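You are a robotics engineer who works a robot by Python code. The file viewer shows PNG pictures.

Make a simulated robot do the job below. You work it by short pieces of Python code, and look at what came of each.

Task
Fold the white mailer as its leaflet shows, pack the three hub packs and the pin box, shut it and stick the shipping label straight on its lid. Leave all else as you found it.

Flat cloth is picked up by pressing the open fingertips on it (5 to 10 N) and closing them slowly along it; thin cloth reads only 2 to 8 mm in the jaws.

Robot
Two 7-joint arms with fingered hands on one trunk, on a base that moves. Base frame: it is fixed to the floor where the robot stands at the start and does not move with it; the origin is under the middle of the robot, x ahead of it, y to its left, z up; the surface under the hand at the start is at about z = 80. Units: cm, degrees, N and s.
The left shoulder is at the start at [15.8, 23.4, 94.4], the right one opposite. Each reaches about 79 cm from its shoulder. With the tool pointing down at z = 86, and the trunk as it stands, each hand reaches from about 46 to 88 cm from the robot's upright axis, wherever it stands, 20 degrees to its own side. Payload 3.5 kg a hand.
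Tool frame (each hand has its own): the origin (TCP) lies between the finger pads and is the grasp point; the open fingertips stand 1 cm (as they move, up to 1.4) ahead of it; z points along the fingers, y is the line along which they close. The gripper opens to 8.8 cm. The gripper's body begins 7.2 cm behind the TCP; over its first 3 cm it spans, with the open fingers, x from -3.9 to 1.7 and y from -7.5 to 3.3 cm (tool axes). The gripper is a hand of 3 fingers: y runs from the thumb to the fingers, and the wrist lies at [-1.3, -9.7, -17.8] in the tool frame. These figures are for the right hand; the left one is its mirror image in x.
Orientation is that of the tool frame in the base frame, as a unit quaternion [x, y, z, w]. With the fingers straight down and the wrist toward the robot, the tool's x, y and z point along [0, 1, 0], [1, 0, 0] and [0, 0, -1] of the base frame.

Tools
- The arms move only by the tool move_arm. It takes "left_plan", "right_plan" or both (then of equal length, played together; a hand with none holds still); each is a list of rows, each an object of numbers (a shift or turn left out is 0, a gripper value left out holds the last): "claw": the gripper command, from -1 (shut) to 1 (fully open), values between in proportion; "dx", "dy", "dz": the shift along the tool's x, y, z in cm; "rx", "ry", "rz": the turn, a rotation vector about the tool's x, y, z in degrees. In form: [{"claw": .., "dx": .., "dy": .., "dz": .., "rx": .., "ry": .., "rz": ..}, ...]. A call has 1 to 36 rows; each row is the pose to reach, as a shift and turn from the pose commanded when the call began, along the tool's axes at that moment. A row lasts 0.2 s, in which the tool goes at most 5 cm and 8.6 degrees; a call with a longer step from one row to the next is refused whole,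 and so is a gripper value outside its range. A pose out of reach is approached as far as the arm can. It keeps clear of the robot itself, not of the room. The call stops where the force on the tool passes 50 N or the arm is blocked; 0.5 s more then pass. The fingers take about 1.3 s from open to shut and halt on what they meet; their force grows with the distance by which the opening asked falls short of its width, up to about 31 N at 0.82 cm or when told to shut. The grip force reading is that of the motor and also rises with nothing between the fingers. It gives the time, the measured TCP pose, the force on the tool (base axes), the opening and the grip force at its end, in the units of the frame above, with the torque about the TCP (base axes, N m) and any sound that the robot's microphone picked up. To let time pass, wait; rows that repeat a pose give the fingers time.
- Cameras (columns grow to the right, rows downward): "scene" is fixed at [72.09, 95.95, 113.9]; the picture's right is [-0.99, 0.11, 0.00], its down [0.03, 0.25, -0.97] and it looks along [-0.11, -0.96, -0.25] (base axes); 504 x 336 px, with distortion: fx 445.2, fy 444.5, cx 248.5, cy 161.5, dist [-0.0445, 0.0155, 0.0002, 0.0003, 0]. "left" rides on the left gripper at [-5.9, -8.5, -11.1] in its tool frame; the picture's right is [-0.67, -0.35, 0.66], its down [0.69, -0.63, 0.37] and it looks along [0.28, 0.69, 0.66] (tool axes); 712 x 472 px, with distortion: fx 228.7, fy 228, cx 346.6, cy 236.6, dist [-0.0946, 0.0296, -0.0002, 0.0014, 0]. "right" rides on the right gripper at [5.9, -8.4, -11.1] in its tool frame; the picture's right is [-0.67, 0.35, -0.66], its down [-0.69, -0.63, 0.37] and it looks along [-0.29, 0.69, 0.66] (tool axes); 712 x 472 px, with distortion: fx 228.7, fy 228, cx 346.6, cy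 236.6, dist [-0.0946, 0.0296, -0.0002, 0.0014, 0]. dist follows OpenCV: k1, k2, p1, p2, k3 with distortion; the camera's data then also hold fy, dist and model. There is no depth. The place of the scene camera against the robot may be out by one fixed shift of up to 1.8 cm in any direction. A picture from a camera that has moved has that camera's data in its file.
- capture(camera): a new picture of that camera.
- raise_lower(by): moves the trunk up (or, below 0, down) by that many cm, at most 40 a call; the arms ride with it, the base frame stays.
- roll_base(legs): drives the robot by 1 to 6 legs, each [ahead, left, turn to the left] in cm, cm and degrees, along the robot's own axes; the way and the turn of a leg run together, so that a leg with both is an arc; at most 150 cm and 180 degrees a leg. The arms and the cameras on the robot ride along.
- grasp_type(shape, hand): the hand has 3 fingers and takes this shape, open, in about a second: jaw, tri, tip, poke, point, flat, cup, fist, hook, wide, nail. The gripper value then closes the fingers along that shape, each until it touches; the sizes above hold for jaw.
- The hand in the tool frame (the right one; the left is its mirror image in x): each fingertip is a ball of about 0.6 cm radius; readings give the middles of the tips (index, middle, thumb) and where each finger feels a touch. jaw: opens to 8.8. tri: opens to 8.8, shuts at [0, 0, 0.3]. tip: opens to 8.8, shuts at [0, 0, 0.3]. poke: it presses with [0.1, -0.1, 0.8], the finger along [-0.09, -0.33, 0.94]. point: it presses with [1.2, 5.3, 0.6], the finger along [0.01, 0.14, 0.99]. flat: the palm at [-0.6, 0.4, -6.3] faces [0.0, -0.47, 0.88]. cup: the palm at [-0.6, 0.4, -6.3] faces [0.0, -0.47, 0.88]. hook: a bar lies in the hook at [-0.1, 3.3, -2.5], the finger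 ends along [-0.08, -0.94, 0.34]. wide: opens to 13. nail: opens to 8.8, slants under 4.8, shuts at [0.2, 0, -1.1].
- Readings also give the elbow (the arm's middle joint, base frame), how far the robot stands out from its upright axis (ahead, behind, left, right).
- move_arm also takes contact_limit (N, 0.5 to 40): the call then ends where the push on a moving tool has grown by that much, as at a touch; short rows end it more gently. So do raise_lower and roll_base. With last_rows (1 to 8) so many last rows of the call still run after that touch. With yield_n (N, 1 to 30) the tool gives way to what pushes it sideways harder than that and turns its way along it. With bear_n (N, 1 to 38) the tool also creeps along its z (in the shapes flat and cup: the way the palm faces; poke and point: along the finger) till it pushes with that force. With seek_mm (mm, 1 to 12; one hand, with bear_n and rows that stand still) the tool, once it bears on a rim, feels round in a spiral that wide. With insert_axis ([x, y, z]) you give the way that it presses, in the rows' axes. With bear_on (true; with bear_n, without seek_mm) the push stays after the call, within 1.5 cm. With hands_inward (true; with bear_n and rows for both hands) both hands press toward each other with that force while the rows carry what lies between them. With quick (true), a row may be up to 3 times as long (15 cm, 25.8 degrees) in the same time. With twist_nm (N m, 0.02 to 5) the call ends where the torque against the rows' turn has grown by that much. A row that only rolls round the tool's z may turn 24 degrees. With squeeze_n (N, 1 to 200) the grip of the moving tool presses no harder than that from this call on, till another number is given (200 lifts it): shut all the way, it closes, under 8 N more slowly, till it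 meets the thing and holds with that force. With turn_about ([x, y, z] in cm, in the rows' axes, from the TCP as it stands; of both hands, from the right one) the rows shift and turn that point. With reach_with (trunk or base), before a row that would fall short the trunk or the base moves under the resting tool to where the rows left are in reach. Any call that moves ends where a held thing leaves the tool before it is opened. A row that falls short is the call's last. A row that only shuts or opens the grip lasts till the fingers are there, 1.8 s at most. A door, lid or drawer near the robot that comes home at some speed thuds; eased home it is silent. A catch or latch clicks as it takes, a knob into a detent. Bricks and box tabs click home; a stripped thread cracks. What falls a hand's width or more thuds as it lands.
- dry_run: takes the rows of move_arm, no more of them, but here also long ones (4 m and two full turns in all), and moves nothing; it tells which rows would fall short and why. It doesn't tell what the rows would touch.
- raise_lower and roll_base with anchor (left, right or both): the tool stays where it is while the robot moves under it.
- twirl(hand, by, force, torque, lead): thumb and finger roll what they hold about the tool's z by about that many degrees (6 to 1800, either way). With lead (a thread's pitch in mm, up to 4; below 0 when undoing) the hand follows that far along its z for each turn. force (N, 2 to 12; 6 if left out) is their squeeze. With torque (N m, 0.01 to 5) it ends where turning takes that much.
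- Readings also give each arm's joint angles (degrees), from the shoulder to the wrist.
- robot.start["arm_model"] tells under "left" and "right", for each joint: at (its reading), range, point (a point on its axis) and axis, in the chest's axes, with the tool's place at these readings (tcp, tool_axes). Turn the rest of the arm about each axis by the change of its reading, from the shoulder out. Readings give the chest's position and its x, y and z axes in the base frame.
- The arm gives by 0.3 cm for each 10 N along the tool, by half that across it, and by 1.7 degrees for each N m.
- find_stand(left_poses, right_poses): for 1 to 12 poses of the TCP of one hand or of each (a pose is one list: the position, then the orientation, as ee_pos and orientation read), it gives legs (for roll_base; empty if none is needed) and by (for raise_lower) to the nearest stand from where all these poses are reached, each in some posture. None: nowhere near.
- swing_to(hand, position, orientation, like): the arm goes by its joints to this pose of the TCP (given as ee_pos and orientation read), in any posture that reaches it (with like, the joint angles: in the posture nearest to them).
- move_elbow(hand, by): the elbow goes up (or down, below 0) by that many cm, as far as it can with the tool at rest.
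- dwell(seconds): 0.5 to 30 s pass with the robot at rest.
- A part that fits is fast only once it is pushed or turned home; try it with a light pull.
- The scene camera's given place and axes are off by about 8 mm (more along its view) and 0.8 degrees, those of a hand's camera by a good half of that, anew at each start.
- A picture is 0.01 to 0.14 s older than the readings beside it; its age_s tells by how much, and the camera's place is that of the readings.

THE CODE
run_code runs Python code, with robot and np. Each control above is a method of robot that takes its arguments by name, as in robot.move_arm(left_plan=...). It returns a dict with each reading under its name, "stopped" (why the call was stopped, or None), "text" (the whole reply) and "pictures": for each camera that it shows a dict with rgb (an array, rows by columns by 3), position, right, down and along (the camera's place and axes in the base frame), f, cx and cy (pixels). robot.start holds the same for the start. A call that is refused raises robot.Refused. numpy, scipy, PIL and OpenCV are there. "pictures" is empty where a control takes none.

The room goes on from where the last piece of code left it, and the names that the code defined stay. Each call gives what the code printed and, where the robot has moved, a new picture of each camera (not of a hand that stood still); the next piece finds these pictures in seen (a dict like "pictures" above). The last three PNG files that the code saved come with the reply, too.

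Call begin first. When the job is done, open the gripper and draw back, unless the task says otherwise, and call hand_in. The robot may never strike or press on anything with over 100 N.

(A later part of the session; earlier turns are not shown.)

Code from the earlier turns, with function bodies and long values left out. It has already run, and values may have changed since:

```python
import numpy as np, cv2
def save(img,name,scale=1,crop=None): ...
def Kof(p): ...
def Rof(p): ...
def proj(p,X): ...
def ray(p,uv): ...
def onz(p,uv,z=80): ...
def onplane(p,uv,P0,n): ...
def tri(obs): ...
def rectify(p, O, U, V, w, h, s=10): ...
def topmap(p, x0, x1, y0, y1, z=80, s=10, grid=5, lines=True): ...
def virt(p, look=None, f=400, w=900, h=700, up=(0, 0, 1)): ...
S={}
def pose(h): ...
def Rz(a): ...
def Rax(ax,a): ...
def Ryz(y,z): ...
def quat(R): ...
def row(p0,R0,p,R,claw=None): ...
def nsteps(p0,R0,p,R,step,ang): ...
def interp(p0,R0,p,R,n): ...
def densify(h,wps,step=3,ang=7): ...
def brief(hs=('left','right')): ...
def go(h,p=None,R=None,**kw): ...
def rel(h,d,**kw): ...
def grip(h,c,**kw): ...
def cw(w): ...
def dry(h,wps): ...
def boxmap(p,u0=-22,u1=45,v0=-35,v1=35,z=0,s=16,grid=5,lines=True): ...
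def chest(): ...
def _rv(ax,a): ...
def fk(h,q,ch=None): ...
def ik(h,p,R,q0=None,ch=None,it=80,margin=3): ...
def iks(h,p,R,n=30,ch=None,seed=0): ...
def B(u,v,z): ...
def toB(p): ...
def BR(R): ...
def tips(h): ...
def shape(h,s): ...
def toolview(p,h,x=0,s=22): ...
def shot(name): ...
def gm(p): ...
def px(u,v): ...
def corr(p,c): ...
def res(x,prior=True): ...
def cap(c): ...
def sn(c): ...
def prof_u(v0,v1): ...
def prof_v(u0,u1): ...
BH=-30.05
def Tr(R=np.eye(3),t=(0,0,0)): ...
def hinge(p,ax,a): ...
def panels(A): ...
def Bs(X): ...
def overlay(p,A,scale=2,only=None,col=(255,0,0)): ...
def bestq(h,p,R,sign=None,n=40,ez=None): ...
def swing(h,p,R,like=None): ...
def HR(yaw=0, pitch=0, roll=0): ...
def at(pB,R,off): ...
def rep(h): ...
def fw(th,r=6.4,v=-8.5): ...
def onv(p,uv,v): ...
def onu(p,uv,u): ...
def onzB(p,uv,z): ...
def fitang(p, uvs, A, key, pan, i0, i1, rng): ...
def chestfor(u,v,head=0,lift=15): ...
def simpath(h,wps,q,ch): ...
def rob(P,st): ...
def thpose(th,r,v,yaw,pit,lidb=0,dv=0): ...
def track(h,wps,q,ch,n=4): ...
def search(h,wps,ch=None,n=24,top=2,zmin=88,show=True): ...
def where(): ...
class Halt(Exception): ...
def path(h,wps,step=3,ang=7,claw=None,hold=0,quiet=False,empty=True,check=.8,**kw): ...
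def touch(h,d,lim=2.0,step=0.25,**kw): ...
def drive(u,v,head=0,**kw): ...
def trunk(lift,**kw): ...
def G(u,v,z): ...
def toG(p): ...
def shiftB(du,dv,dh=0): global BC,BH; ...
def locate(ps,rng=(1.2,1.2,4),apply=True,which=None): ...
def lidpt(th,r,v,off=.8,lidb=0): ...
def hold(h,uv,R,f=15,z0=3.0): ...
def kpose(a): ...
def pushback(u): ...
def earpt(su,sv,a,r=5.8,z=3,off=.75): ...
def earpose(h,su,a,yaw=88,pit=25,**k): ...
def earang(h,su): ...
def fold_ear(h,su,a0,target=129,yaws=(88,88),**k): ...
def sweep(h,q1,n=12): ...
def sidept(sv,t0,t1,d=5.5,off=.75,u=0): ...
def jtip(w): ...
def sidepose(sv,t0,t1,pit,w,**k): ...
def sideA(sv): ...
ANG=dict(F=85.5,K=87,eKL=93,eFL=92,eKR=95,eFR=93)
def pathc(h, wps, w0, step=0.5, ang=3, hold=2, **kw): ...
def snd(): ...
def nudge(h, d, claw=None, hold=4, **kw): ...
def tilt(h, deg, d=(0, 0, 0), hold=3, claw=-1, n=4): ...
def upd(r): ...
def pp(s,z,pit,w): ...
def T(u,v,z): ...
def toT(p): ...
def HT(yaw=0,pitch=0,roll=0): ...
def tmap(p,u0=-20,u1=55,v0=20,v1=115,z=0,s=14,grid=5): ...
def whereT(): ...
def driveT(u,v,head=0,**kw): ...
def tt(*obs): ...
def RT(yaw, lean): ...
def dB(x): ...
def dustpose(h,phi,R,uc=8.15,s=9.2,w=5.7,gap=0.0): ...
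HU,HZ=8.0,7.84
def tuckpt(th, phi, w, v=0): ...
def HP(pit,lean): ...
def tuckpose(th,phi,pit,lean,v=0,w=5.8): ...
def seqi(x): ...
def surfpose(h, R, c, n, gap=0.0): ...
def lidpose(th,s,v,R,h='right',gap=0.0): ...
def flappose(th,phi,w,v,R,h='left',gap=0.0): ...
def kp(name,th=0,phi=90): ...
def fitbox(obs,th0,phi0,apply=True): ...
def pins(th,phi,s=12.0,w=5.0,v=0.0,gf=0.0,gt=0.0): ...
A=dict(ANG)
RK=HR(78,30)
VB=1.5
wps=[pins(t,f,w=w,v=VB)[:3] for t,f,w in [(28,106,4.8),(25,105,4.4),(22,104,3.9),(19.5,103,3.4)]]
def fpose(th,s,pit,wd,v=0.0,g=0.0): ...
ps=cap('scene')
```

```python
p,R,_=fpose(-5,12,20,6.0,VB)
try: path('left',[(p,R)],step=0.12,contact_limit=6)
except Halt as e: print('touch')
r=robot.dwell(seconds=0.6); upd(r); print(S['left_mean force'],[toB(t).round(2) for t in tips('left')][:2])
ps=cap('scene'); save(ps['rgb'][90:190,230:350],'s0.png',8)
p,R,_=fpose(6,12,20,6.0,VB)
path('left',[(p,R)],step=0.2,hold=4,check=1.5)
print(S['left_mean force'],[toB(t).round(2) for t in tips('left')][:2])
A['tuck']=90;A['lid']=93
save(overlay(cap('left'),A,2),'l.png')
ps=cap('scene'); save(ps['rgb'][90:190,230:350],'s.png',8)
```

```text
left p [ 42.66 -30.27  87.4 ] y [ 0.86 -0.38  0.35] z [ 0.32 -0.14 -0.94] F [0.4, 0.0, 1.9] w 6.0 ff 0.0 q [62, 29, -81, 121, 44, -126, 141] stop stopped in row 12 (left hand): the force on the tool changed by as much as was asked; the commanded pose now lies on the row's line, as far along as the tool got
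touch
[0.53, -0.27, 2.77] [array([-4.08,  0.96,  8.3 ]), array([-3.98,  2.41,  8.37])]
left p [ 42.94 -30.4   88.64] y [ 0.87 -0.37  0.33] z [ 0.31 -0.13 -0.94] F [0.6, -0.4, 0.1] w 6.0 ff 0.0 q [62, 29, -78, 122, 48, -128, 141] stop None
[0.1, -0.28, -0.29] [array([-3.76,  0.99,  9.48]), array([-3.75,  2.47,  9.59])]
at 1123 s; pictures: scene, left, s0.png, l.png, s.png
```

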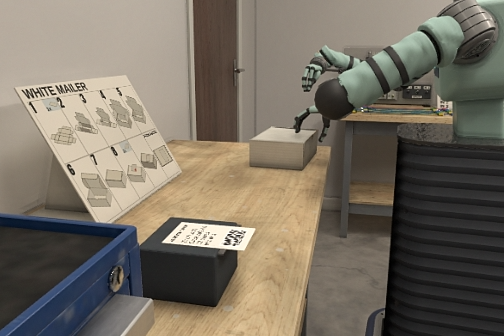

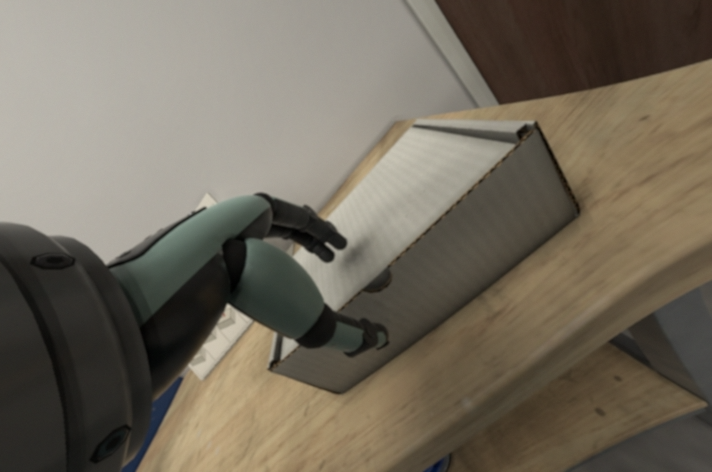

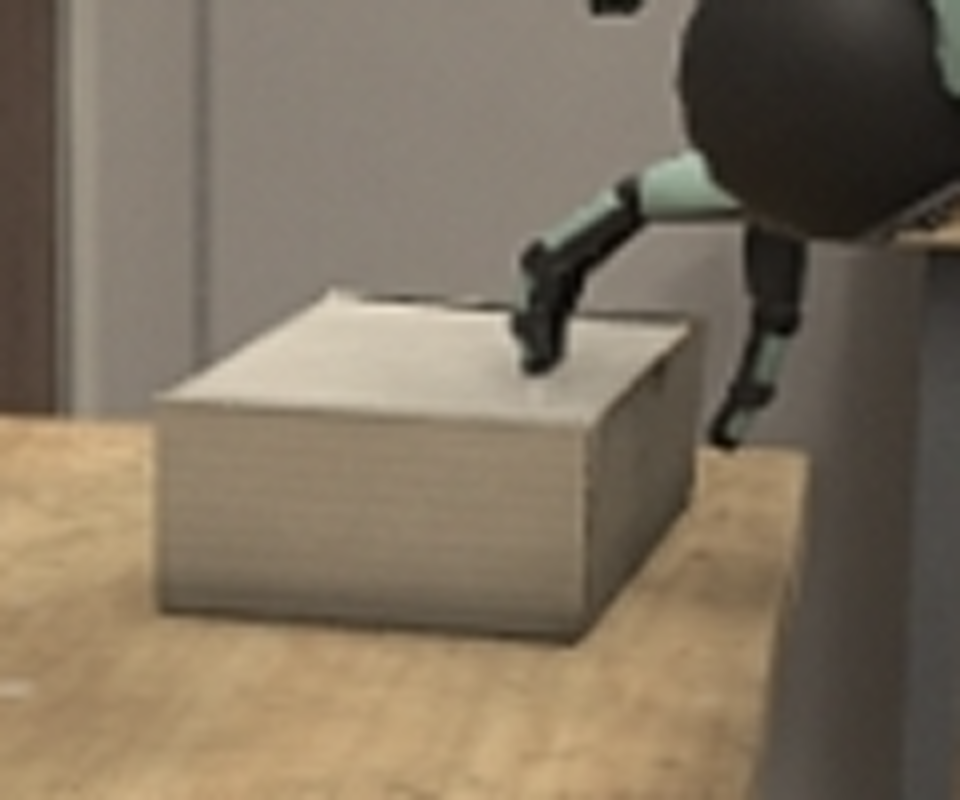

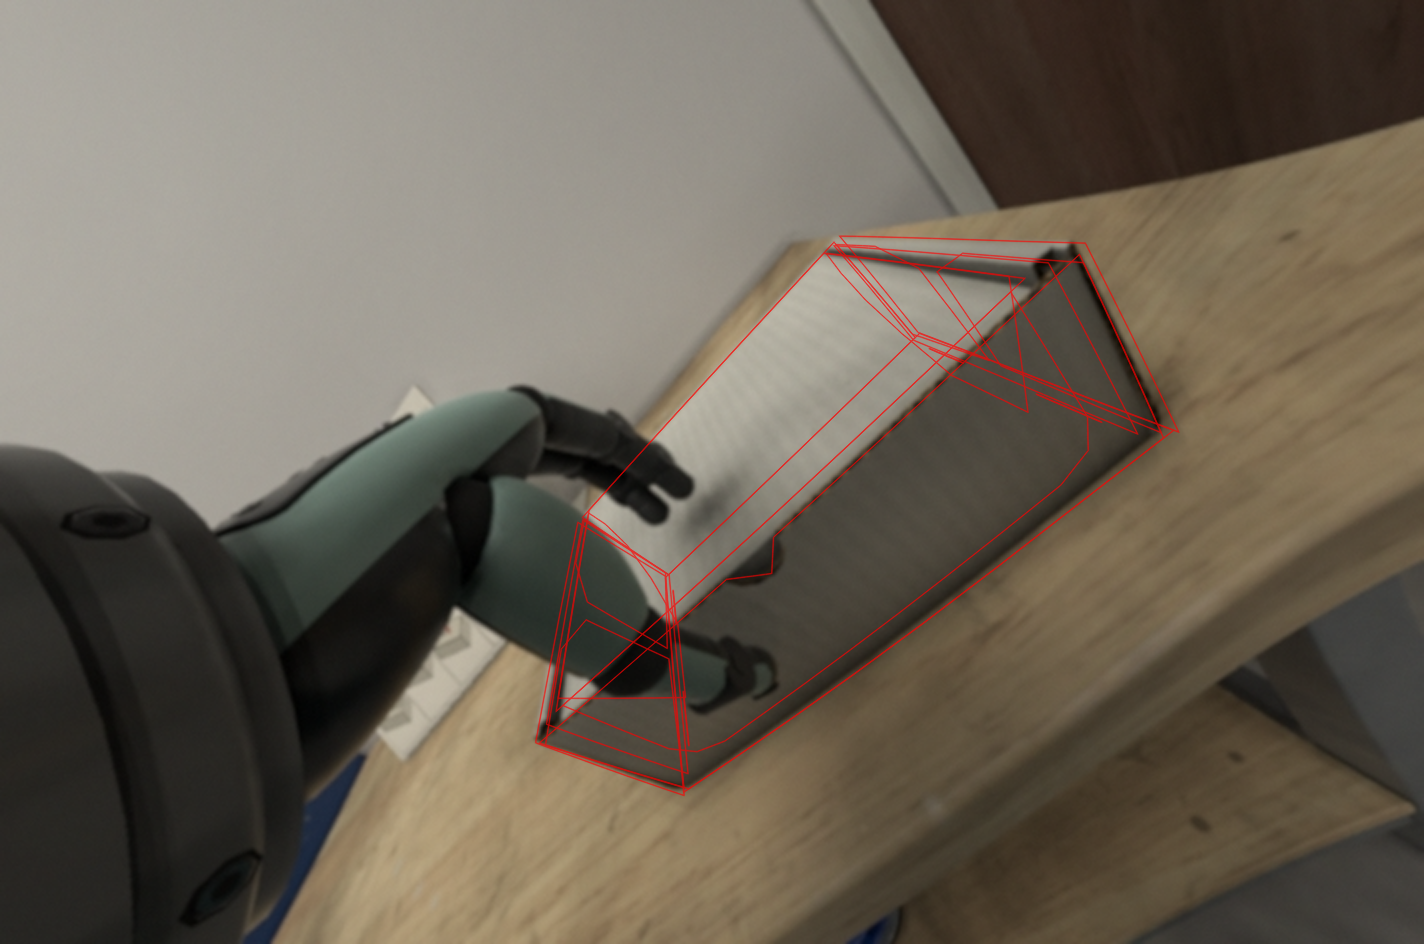

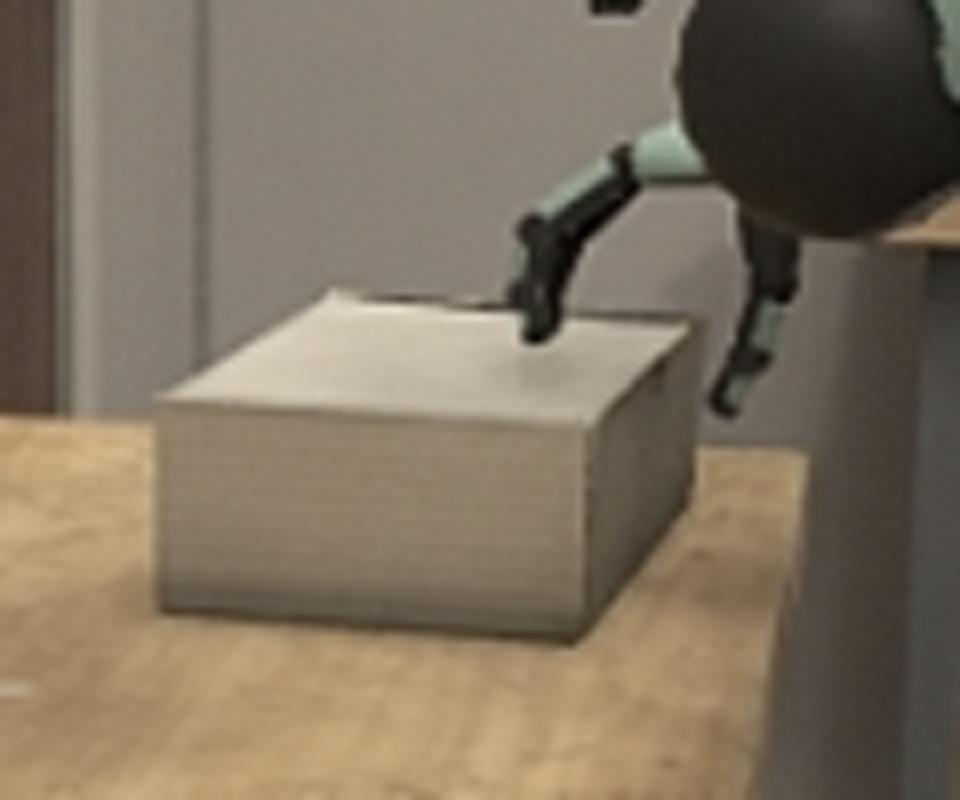

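```python
ANG.update(lid=93.8,tuck=90)
p,R,_=fpose(6,12,20,6.0,VB)
path('left',[(p+np.array([0,0,8]),R),(B(0,6,24),HR(-20,-5))],claw=1)
pl=cap('left'); LID1=pl; save(overlay(pl,ANG,2),'l.png')
save(boxmap(pl,-10,10,-14,14,z=7.85,s=36,grid=1,lines=False),'m.png')
```

```text
left p [ 51.26 -29.18 103.85] y [ 0.72 -0.69 -0.09] z [-0.07  0.06 -1.  ] F [1.0, -0.1, 0.3] w 8.0 ff 0.0 q [74, 42, -46, 109, 95, -113, 89] stop None
at 1126 s; pictures: scene, left, l.png, m.png
```

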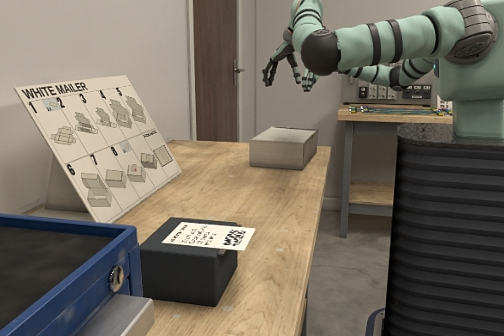

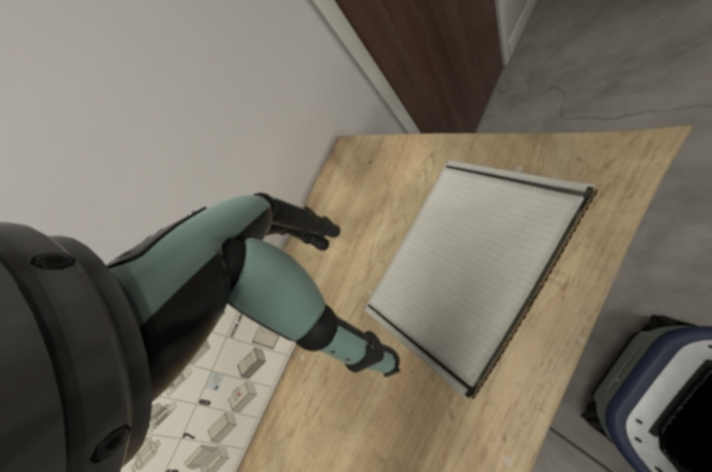

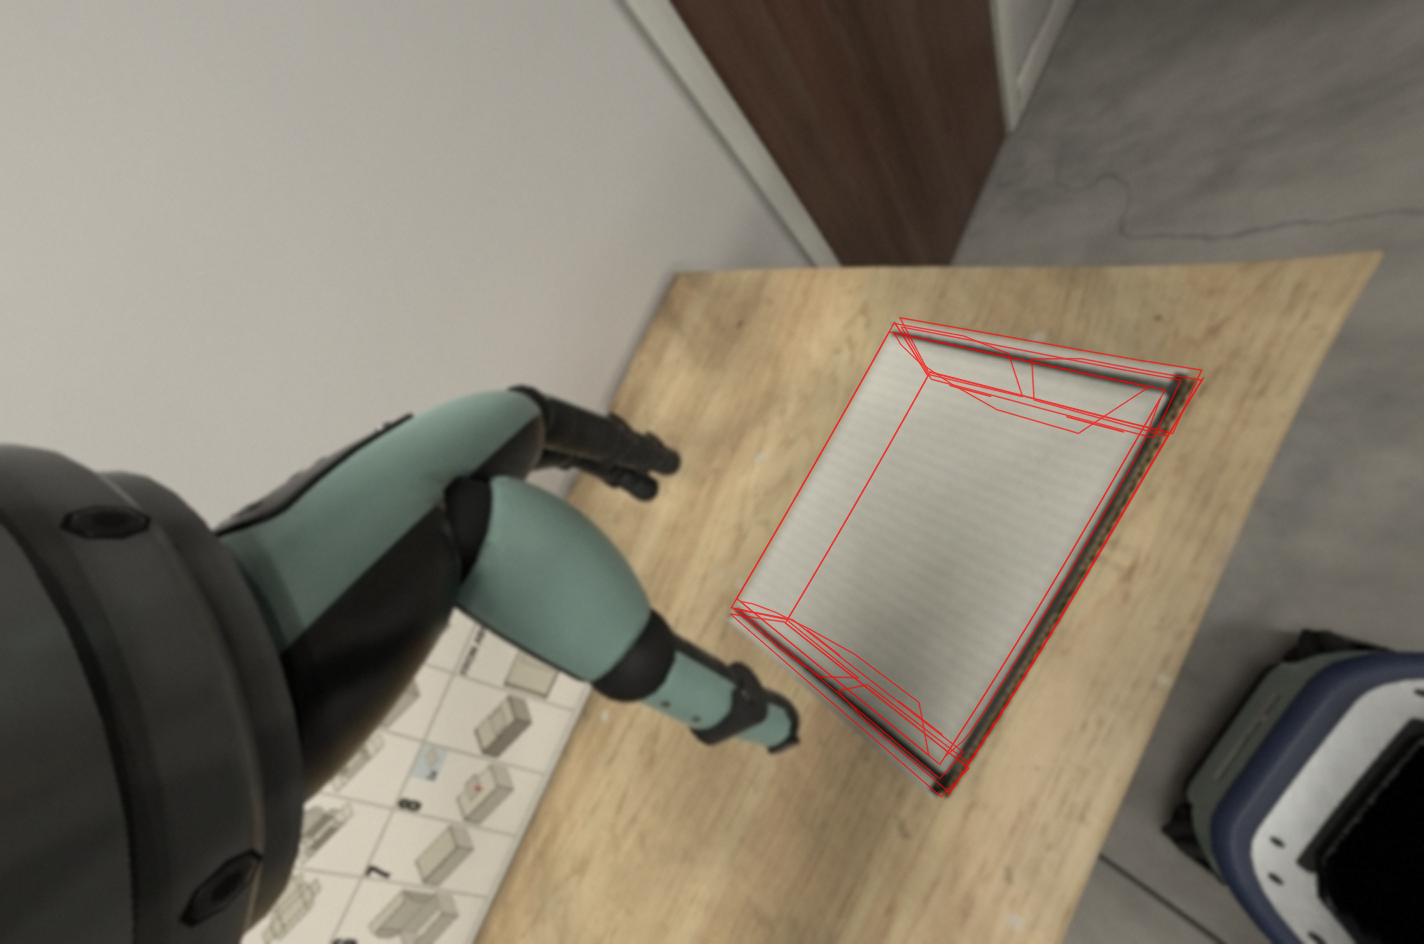

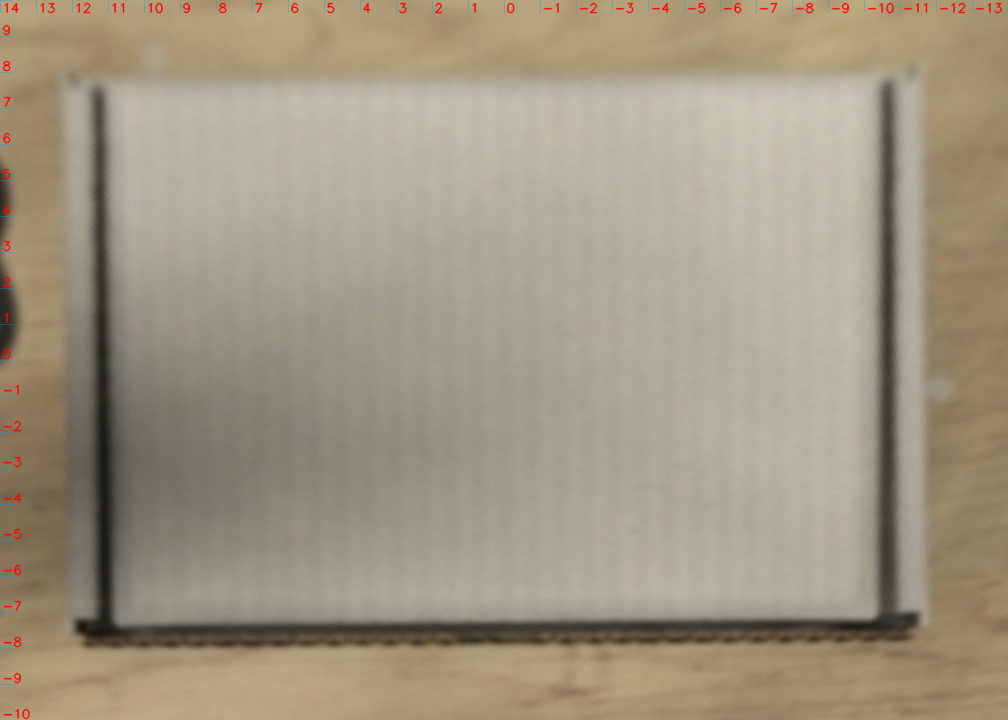

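```python
shiftB(0.15,0.25,0.5)
print(toT(B(0,0,0)), BH)
def chT(su,sv,hd,lift):
    c=toB(T(su,sv,0)); e=T(1,0,0)-T(0,0,0); ht=np.degrees(np.arctan2(e[1],e[0]))
    return chestfor(c[0],c[1],hd+ht-BH,lift)
for lift,su,sv in [(12,-62,60),(12,-62,68),(6,-64,64),(16,-60,64)]:
    print('printer',lift,su,sv)
    search('left',[(T(-11,77.7,16),HT(0,40)),(T(-11,77.7,8.5),HT(0,80)),(T(-5.6,77.7,7.5),HT(0,80)),(T(-12,77.7,16),HT(0,80))],ch=chT(su,sv,0,lift),n=10,top=2,zmin=60)
for lift,su,sv in [(12,-58,0),(12,-59,-6),(16,-57,0)]:
    print('box',lift,su,sv); ch=chestfor(su,sv,0,lift)
    search('left',[(B(-6,-2.3,17),HR(0,80)),(B(-4.5,-2.3,10.3),HR(0,76)),(B(-10,-2.3,11),HR(0,76))],ch=ch,n=10,top=2,zmin=60)
    search('right',[(B(3,-2.3,16),HR(70,30)),(B(4.5,-2.3,8.8),HR(70,30))],ch=ch,n=8,top=2)
```

```text
[-0.9198293   0.34645609  0.        ] -23.084263616355237
printer 12 -62 60
printer 12 -62 68
  cost 0.71 [40, 20, -31, 137, 14, -111, 76] [36, 32, -55, 103, -61, -79, 126] [33, 35, -53, 127, -52, -82, 106] elbow [-45.  94.   3.] [-49. 101.   4.]
printer 6 -64 64
printer 16 -60 64
  cost 0.77 [22, 19, -26, 137, 5, -90, 63] [17, 22, -37, 95, -91, -58, 135] [8, 24, -35, 121, -80, -51, 109] elbow [-52.  91.   5.] [-60.  93.   4.]
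box 12 -58 0
  cost 0.73 [18, -13, -35, 108, 66, 38, -112] [19, -8, -36, 100, 61, 44, -103] [10, -8, -42, 108, 59, 45, -107] elbow [-46.  15.  -1.] [-50.  18.  -2.]
  cost 0.34 [26, -2, -42, 109, -78, -54, 88] [25, -1, -42, 100, -82, -56, 100] [18, 0, -48, 109, -84, -58, 96] elbow [-41.  20.  -1.] [-46.  21.  -2.]
  cost 0.87 [117, 53, -116, 87, 27, 27, 63] [105, 48, -112, 79, 27, 29, 56] [105, 48, -112, 79, 27, 29, 56] elbow [-22. -35.  39.] [-20. -34.  34.]
  cost 0.35 [66, 37, -28, 86, 107, -64, -14] [61, 31, -28, 78, 107, -62, -27] [61, 31, -28, 78, 107, -62, -27] elbow [-23. -35.  16.] [-24. -33.  13.]
box 12 -59 -6
  cost 0.59 [18, -4, -30, 115, 78, 35, -116] [18, 0, -32, 106, 70, 40, -103] [9, 0, -37, 116, 68, 41, -107] elbow [-46.  14.  -2.] [-51.  16.  -2.]
  cost 0.36 [22, 3, -35, 116, -76, -46, 85] [21, 5, -35, 107, -82, -47, 98] [13, 5, -41, 116, -83, -49, 94] elbow [-44.  17.  -2.] [-49.  19.  -2.]
  cost 1.06 [122, 41, -123, 80, 45, 28, 54] [111, 37, -121, 72, 44, 30, 48] [111, 37, -121, 72, 44, 30, 48] elbow [-21. -35.  40.] [-19. -34.  35.]
  cost 0.31 [71, 29, -31, 80, 101, -62, -12] [66, 24, -30, 71, 101, -58, -26] [66, 24, -30, 71, 101, -58, -26] elbow [-22. -36.  17.] [-24. -35.  13.]
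box 16 -57 0
  cost 0.44 [17, -6, -39, 100, 59, 49, -103] [19, -3, -40, 90, 56, 54, -95] [10, -3, -45, 99, 54, 54, -99] elbow [-45.  19.   4.] [-49.  20.   3.]
  cost 0.34 [23, 0, -45, 101, -84, -58, 103] [23, 0, -45, 90, -87, -61, 114] [15, 2, -50, 99, -88, -63, 109] elbow [-42.  21.   4.] [-46.  22.   3.]
  cost 1.05 [111, 46, -124, 81, 43, 33, 46] [101, 39, -122, 70, 41, 37, 41] [101, 39, -122, 70, 41, 37, 41] elbow [-21. -33.  43.] [-20. -31.  37.]
  cost 0.36 [58, 32, -28, 80, 106, -63, -23] [55, 26, -27, 69, 108, -61, -37] [55, 26, -27, 69, 108, -61, -37] elbow [-25. -34.  19.] [-26. -31.  16.]
at 1126 s; pictures: none, as the robot has not moved
```

```python
go('left',B(0,6,26),HR(0,10))
go('right',B(-2,-22,24),HR(75,30))
driveT(-62,72,0)
trunk(14,contact_limit=8)
print(whereT(),toT(pose('left')[0]),toT(pose('right')[0]))
wl=[(T(-11,77.7,17),HT(0,40)),(T(-11.5,77.7,11),HT(0,78))]
print(dry('left',wl+[(T(-5.6,77.7,7.5),HT(0,80))]))
wr=[(T(-6,60,13),HT(75,35))]
print(dry('right',wr))
```

```text
left p [ 51.52 -28.81 106.13] y [ 0.91 -0.38  0.18] z [ 0.17 -0.08 -0.98] F [0.1, 0.5, 0.1] w 8.0 ff 0.1 q [80, 43, -54, 119, 85, -125, 124] stop None
right p [ 38.82 -53.89 103.92] y [0.54 0.68 0.5 ] z [ 0.31  0.39 -0.87] F [0.3, 0.4, 0.5] w 0.0 ff 12.2 q [36, 59, -11, 99, 140, -79, -29] stop None
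baseT [-61.98  71.53  -0.  ] None
trunk [-19.0, 26.5] None
[-61.98  71.53  -0.  ] [-11.52225665  77.79398807  20.35      ] [-13.00040223  49.69487802  18.26      ]
every row is in reach
left fingertips at the last pose, as now bent (base frame): [[69.0, 39.7, 92.5], [69.6, 41.0, 92.5], [67.4, 40.7, 82.6]]
every row is in reach
right fingertips at the last pose, as now bent (base frame): [[62.3, 24.0, 92.8], [63.5, 23.8, 92.9], [62.9, 23.7, 93.1]]
at 1142 s; pictures: scene, right, left
```

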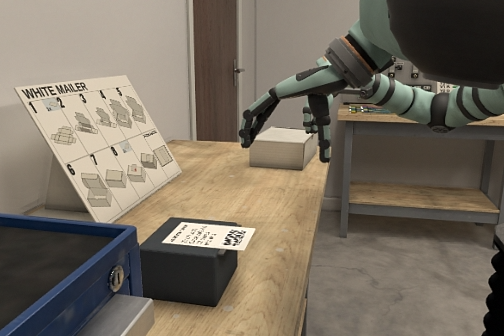

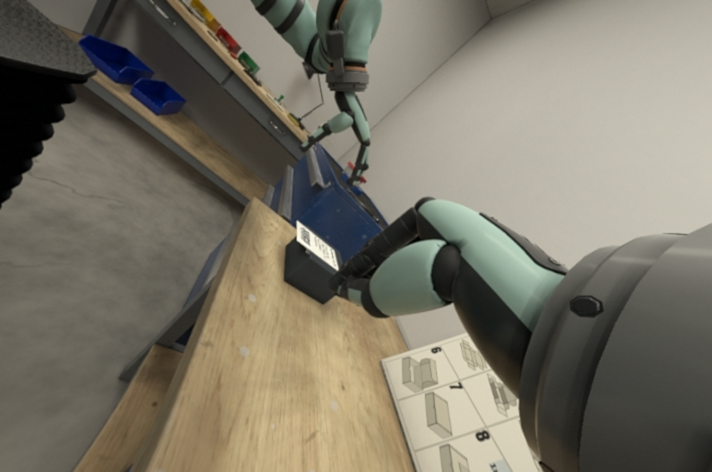

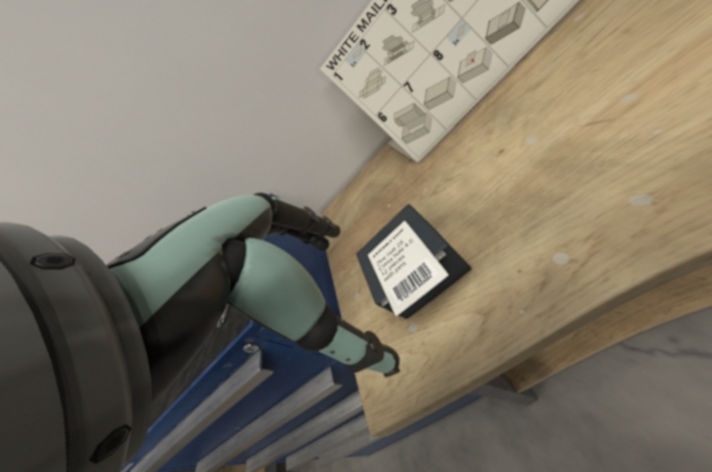

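```python
LA=cap('left')
path('left',[(T(-11,77.7,17),HT(0,40)),(T(-11.5,77.7,13),HT(0,78)),(T(-11,77.7,9),HT(0,80))],claw=cw(3.6))
path('right',[(T(-4,62,12),HT(70,35))])
print(toT(np.array(S['left_elbow'])))
LB=cap('left'); RB_=cap('right')
save(LB['rgb'],'l.png',2); save(RB_['rgb'],'r.png',2)
save(tmap(LA,-9,9,69,87,z=7.5,s=45,grid=1),'m.png')
```

```text
left p [63.02 42.03 89.2 ] y [ 0.17 -0.06  0.98] z [ 0.94 -0.3  -0.18] F [-0.7, 0.2, -0.6] w 3.49 ff 0.0 q [61, 34, -93, 106, -20, -129, 152] stop None
right p [65.06 25.31 92.02] y [0.5  0.65 0.57] z [ 0.35  0.45 -0.82] F [-0.9, 0.5, -0.1] w 0.0 ff 12.3 q [48, 39, -20, 90, 115, -63, -31] stop None
[-30.3824118  105.15558612  14.42      ]
at 1149 s; pictures: scene, right, left, l.png, r.png, m.png
```

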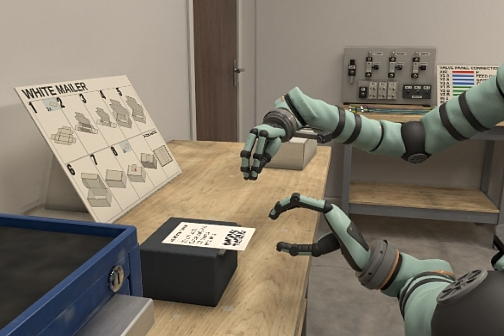

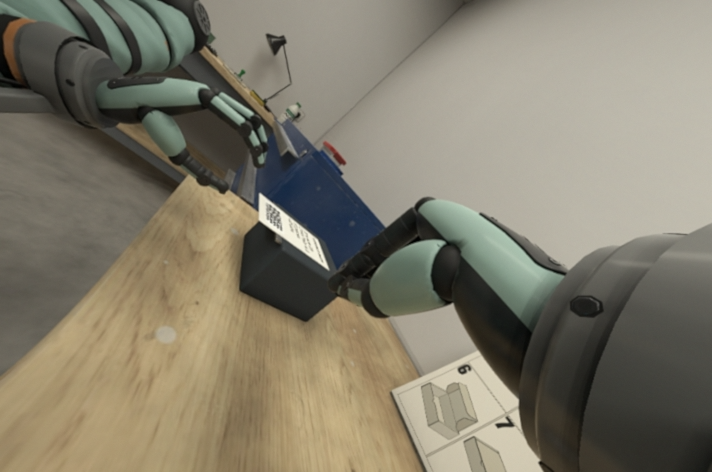

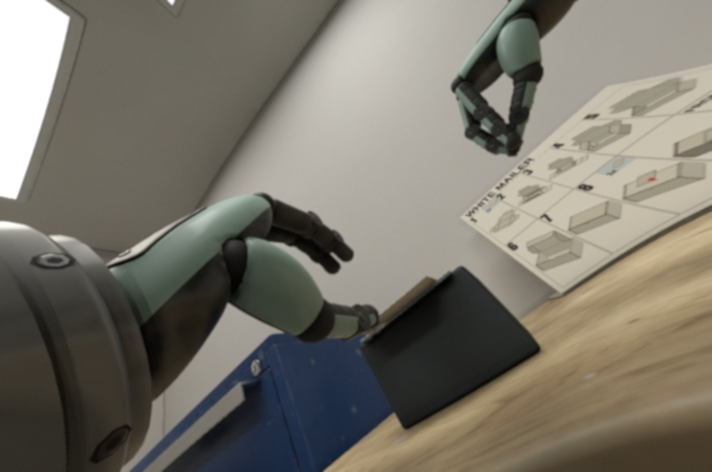

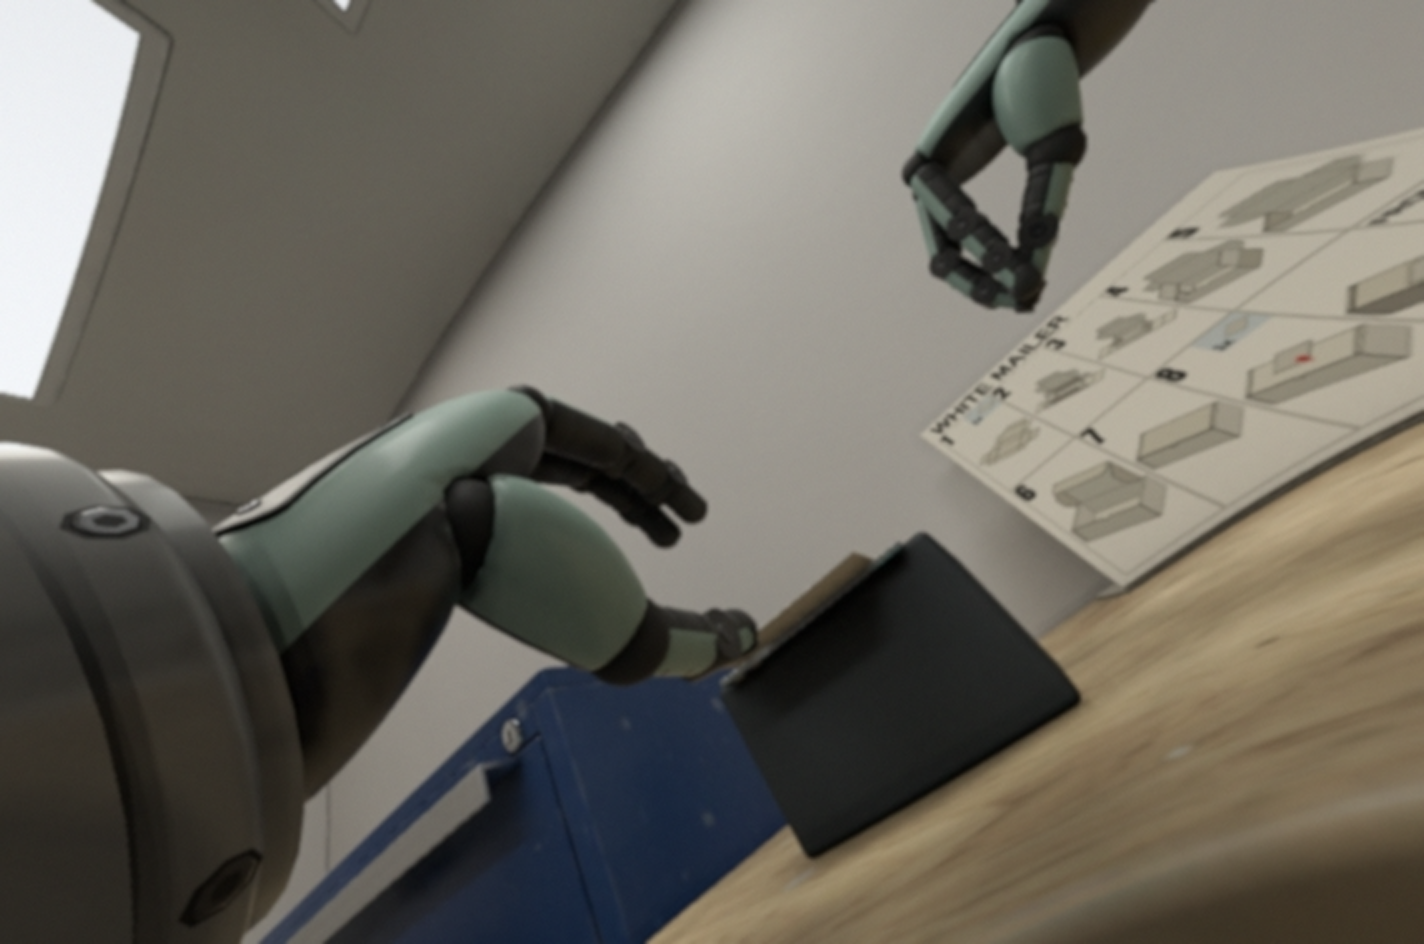

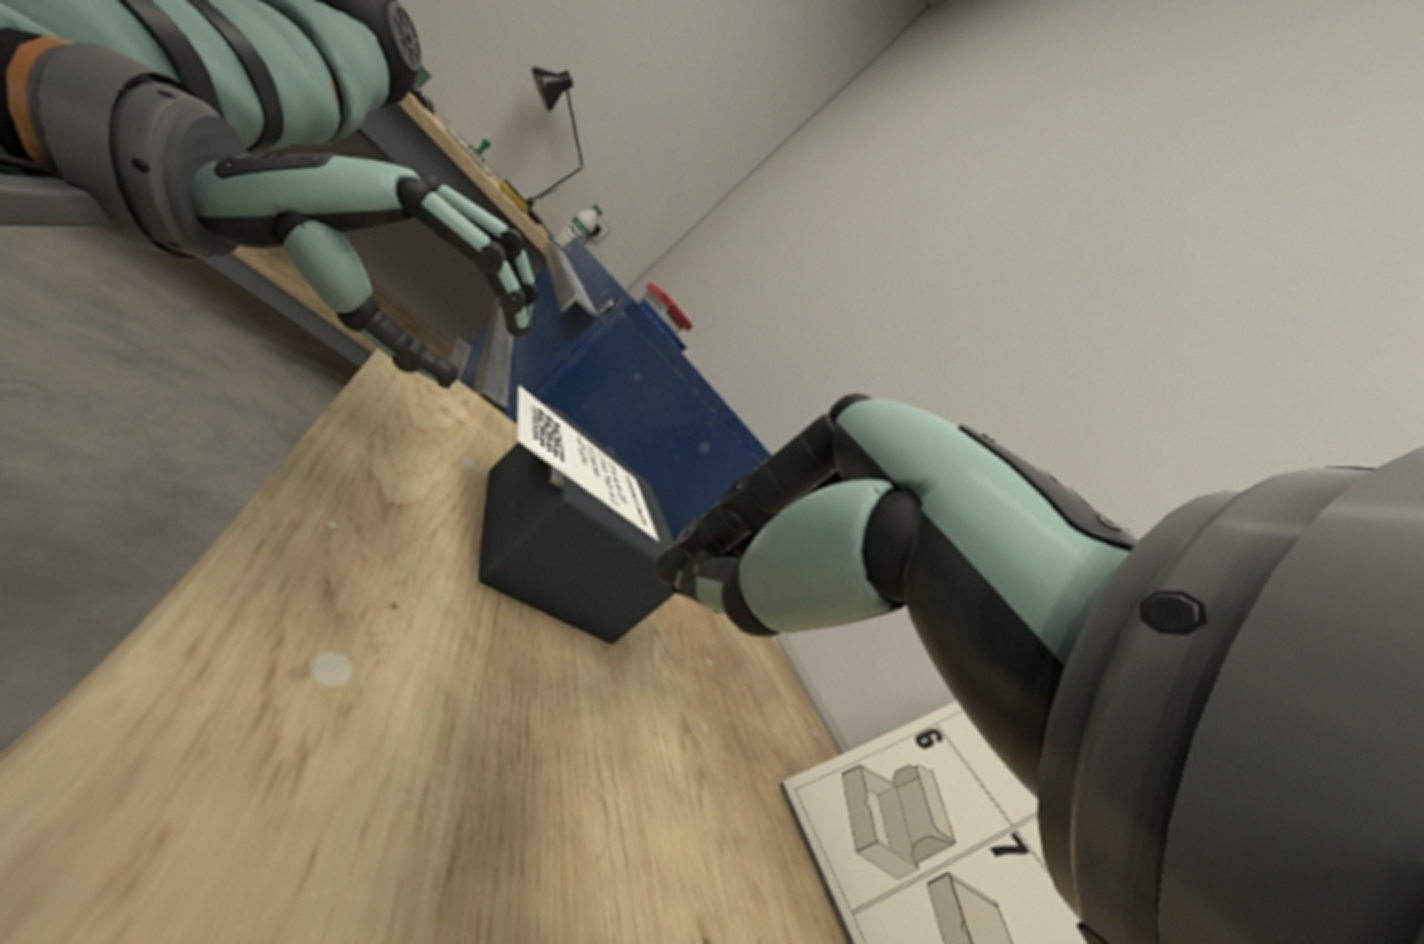

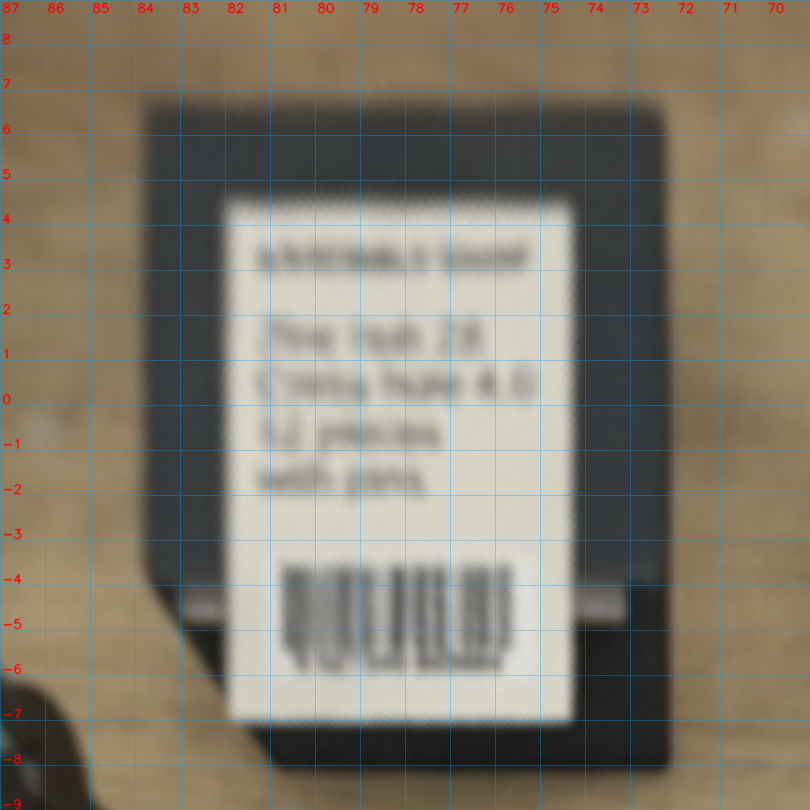

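```python
def t2(*obs):
    r=tri([(p,np.array(uv)/2-0.25) for p,uv in obs]); return r
def pj(p,P): return (np.array(proj(p,P)).ravel()+0.25)*2
nr=t2((LB,(855,552)),(RB_,(517,441)),(LA,pj(LA,T(-7.05,74.3,7.5)))); print(toT(nr[0]).round(2),nr[1])
nl=t2((RB_,(519,387)),(LA,pj(LA,T(-7.05,81.9,7.5)))); print(toT(nl[0]).round(2),nl[1])
fr=t2((RB_,(659,541)),(LA,pj(LA,T(4.5,74.3,7.5)))); print(toT(fr[0]).round(2),fr[1])
bar=t2((LB,(902,544)),(RB_,(553,484))); print(toT(bar[0]).round(2),bar[1])
```

```text
[-6.91 74.27  7.39] [0.04, 0.05, 0.07]
[-6.87 81.98  7.36] [0.07, 0.07]
[ 4.56 74.31  7.45] [0.0, 0.0]
[-4.29 73.03  7.16] [0.04, 0.04]
at 1149 s; pictures: none, as the robot has not moved
```

```python
RLb=HT(0,84)
PIN=np.array([0.1,-0.2,0.28])
pp=T(-5.75,78.12,7.39)-RLb@PIN
path('left',[(pp-RLb[:,2]*4,RLb)],step=1,claw=cw(2.6))
path('left',[(pp,RLb)],step=0.3,contact_limit=2.5,hold=3)
print([toT(t).round(2) for t in tips('left')])
save(cap('right')['rgb'][60:330,60:420],'r.png',3.5)
ps=cap('scene'); save(ps['rgb'][180:320,130:350],'s.png',5)
```

```text
left p [64.09 42.2  87.9 ] y [ 0.1  -0.03  0.99] z [ 0.95 -0.3  -0.1 ] F [-0.8, -0.3, -0.4] w 2.73 ff 0.0 q [58, 33, -92, 99, -26, -128, 155] stop None
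left p [68.05 41.21 87.7 ] y [ 0.1  -0.03  0.99] z [ 0.95 -0.3  -0.1 ] F [-0.8, -0.3, 0.1] w 2.69 ff 0.1 q [60, 32, -90, 92, -28, -120, 156] stop None
[array([-5.52, 77.75,  9.54]), array([-5.47, 79.11,  9.54]), array([-5.92, 78.22,  5.78])]
at 1153 s; pictures: scene, left, r.png, s.png
```

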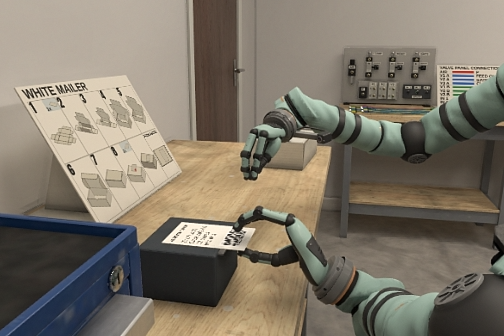

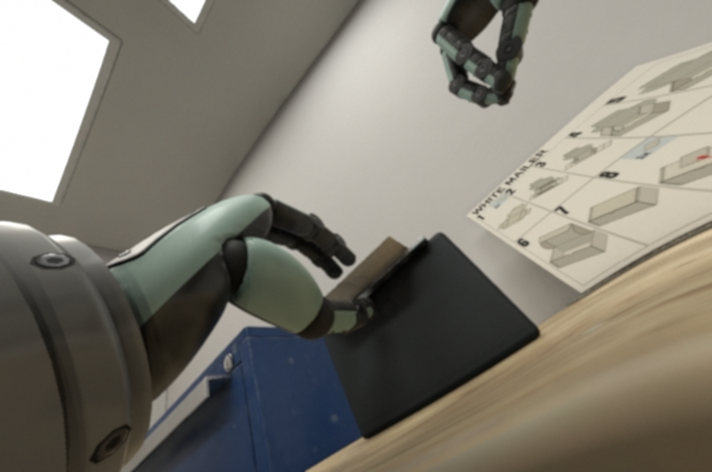

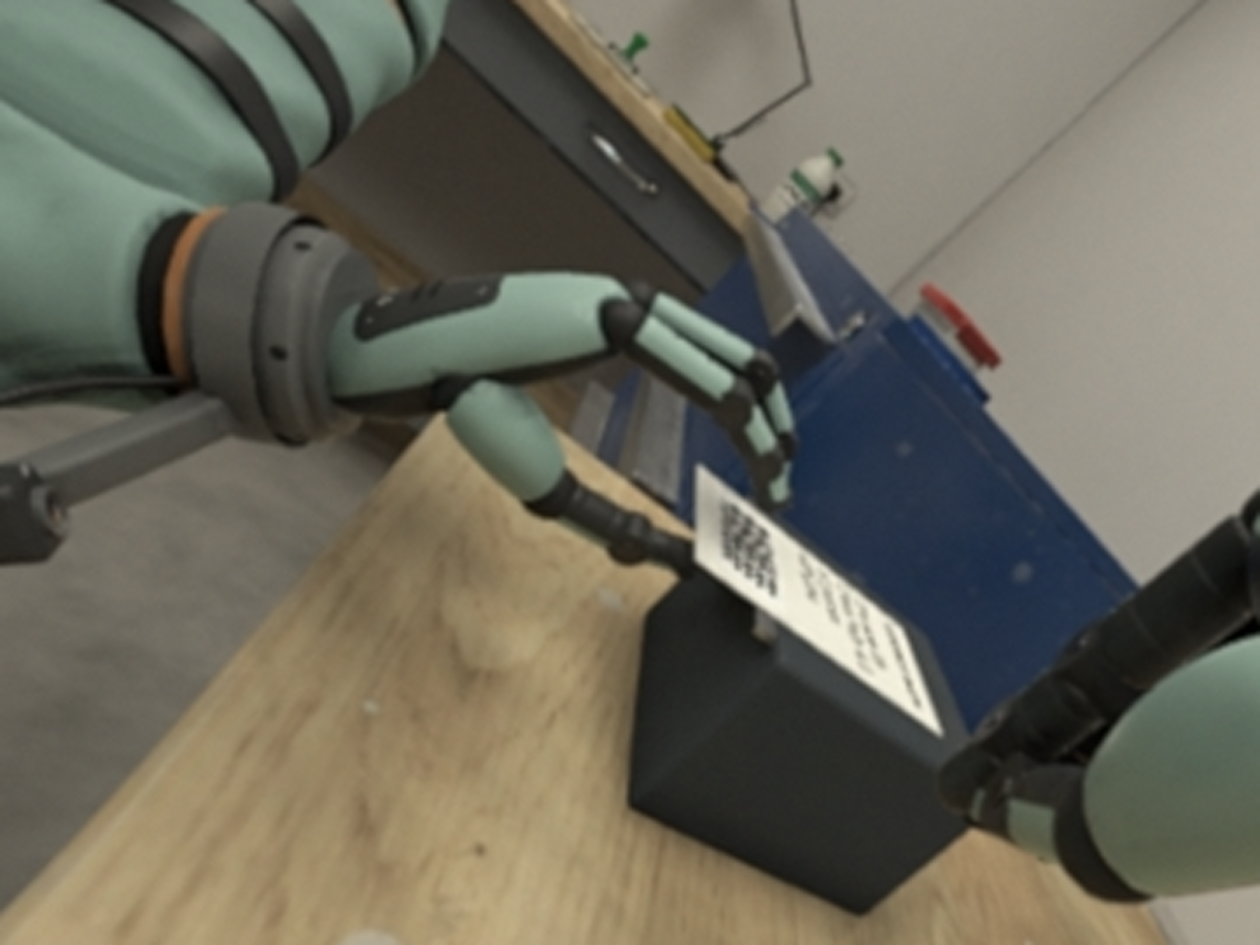

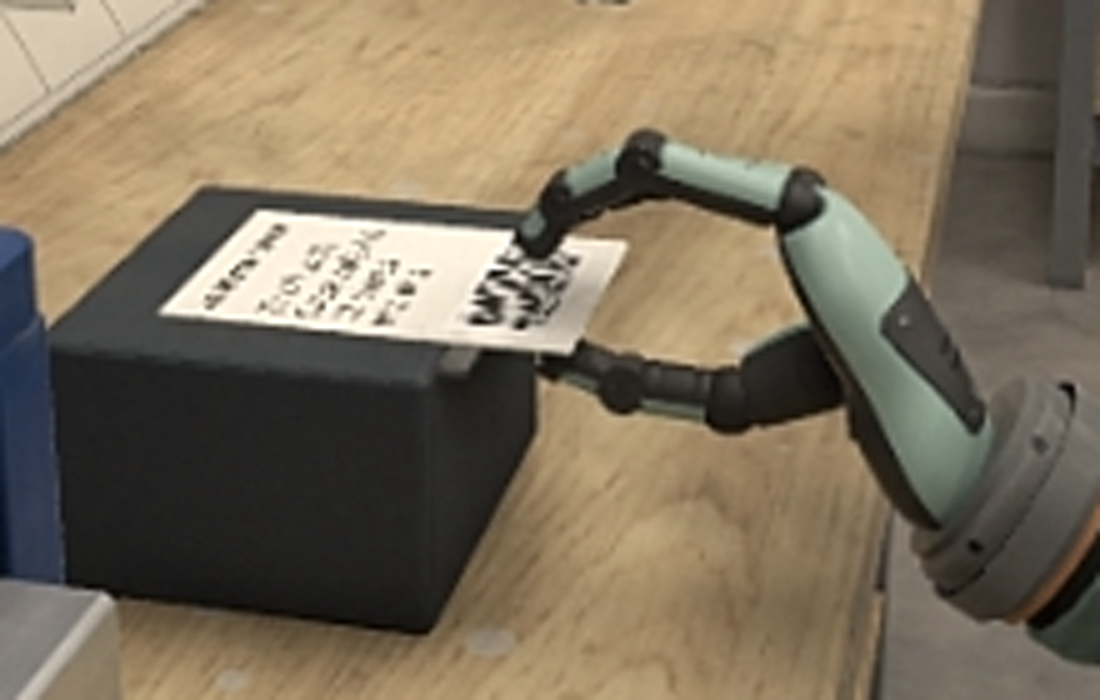

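```python
grip('left',cw(1.0),squeeze_n=10)
print([toT(t).round(2) for t in tips('left')])
grip('left',-1,squeeze_n=10)
print([toT(t).round(2) for t in tips('left')],S.get('left_touch'))
r=robot.dwell(seconds=0.5); upd(r); print(S['left_mean force'])
save(cap('right')['rgb'][60:330,60:420],'r.png',3.5)
ps=cap('scene'); save(ps['rgb'][180:320,130:350],'s.png',5)
```

```text
left p [68.05 41.22 87.7 ] y [ 0.09 -0.03  1.  ] z [ 0.95 -0.3  -0.1 ] F [0.2, 0.5, 0.0] w 1.1 ff 0.1 q [60, 32, -90, 92, -28, -120, 156] stop None
[array([-5.59, 77.81,  8.62]), array([-5.5 , 79.12,  8.59]), array([-5.86, 78.29,  6.59])]
left p [68.07 41.21 87.75] y [ 0.09 -0.03  1.  ] z [ 0.95 -0.3  -0.1 ] F [0.8, -0.3, 2.0] w 0.0 ff 9.9 q [60, 32, -90, 92, -28, -120, 156] stop None
[array([-5.63, 77.69,  7.94]), array([-5.69, 79.12,  8.12]), array([-5.74, 78.17,  7.05])] [[-0.45, -0.19, 0.42], [0.96, -0.11, 0.33], [-0.01, -0.27, 0.19]]
[1.43, -1.14, 2.23]
at 1156 s; pictures: scene, left, r.png, s.png
```

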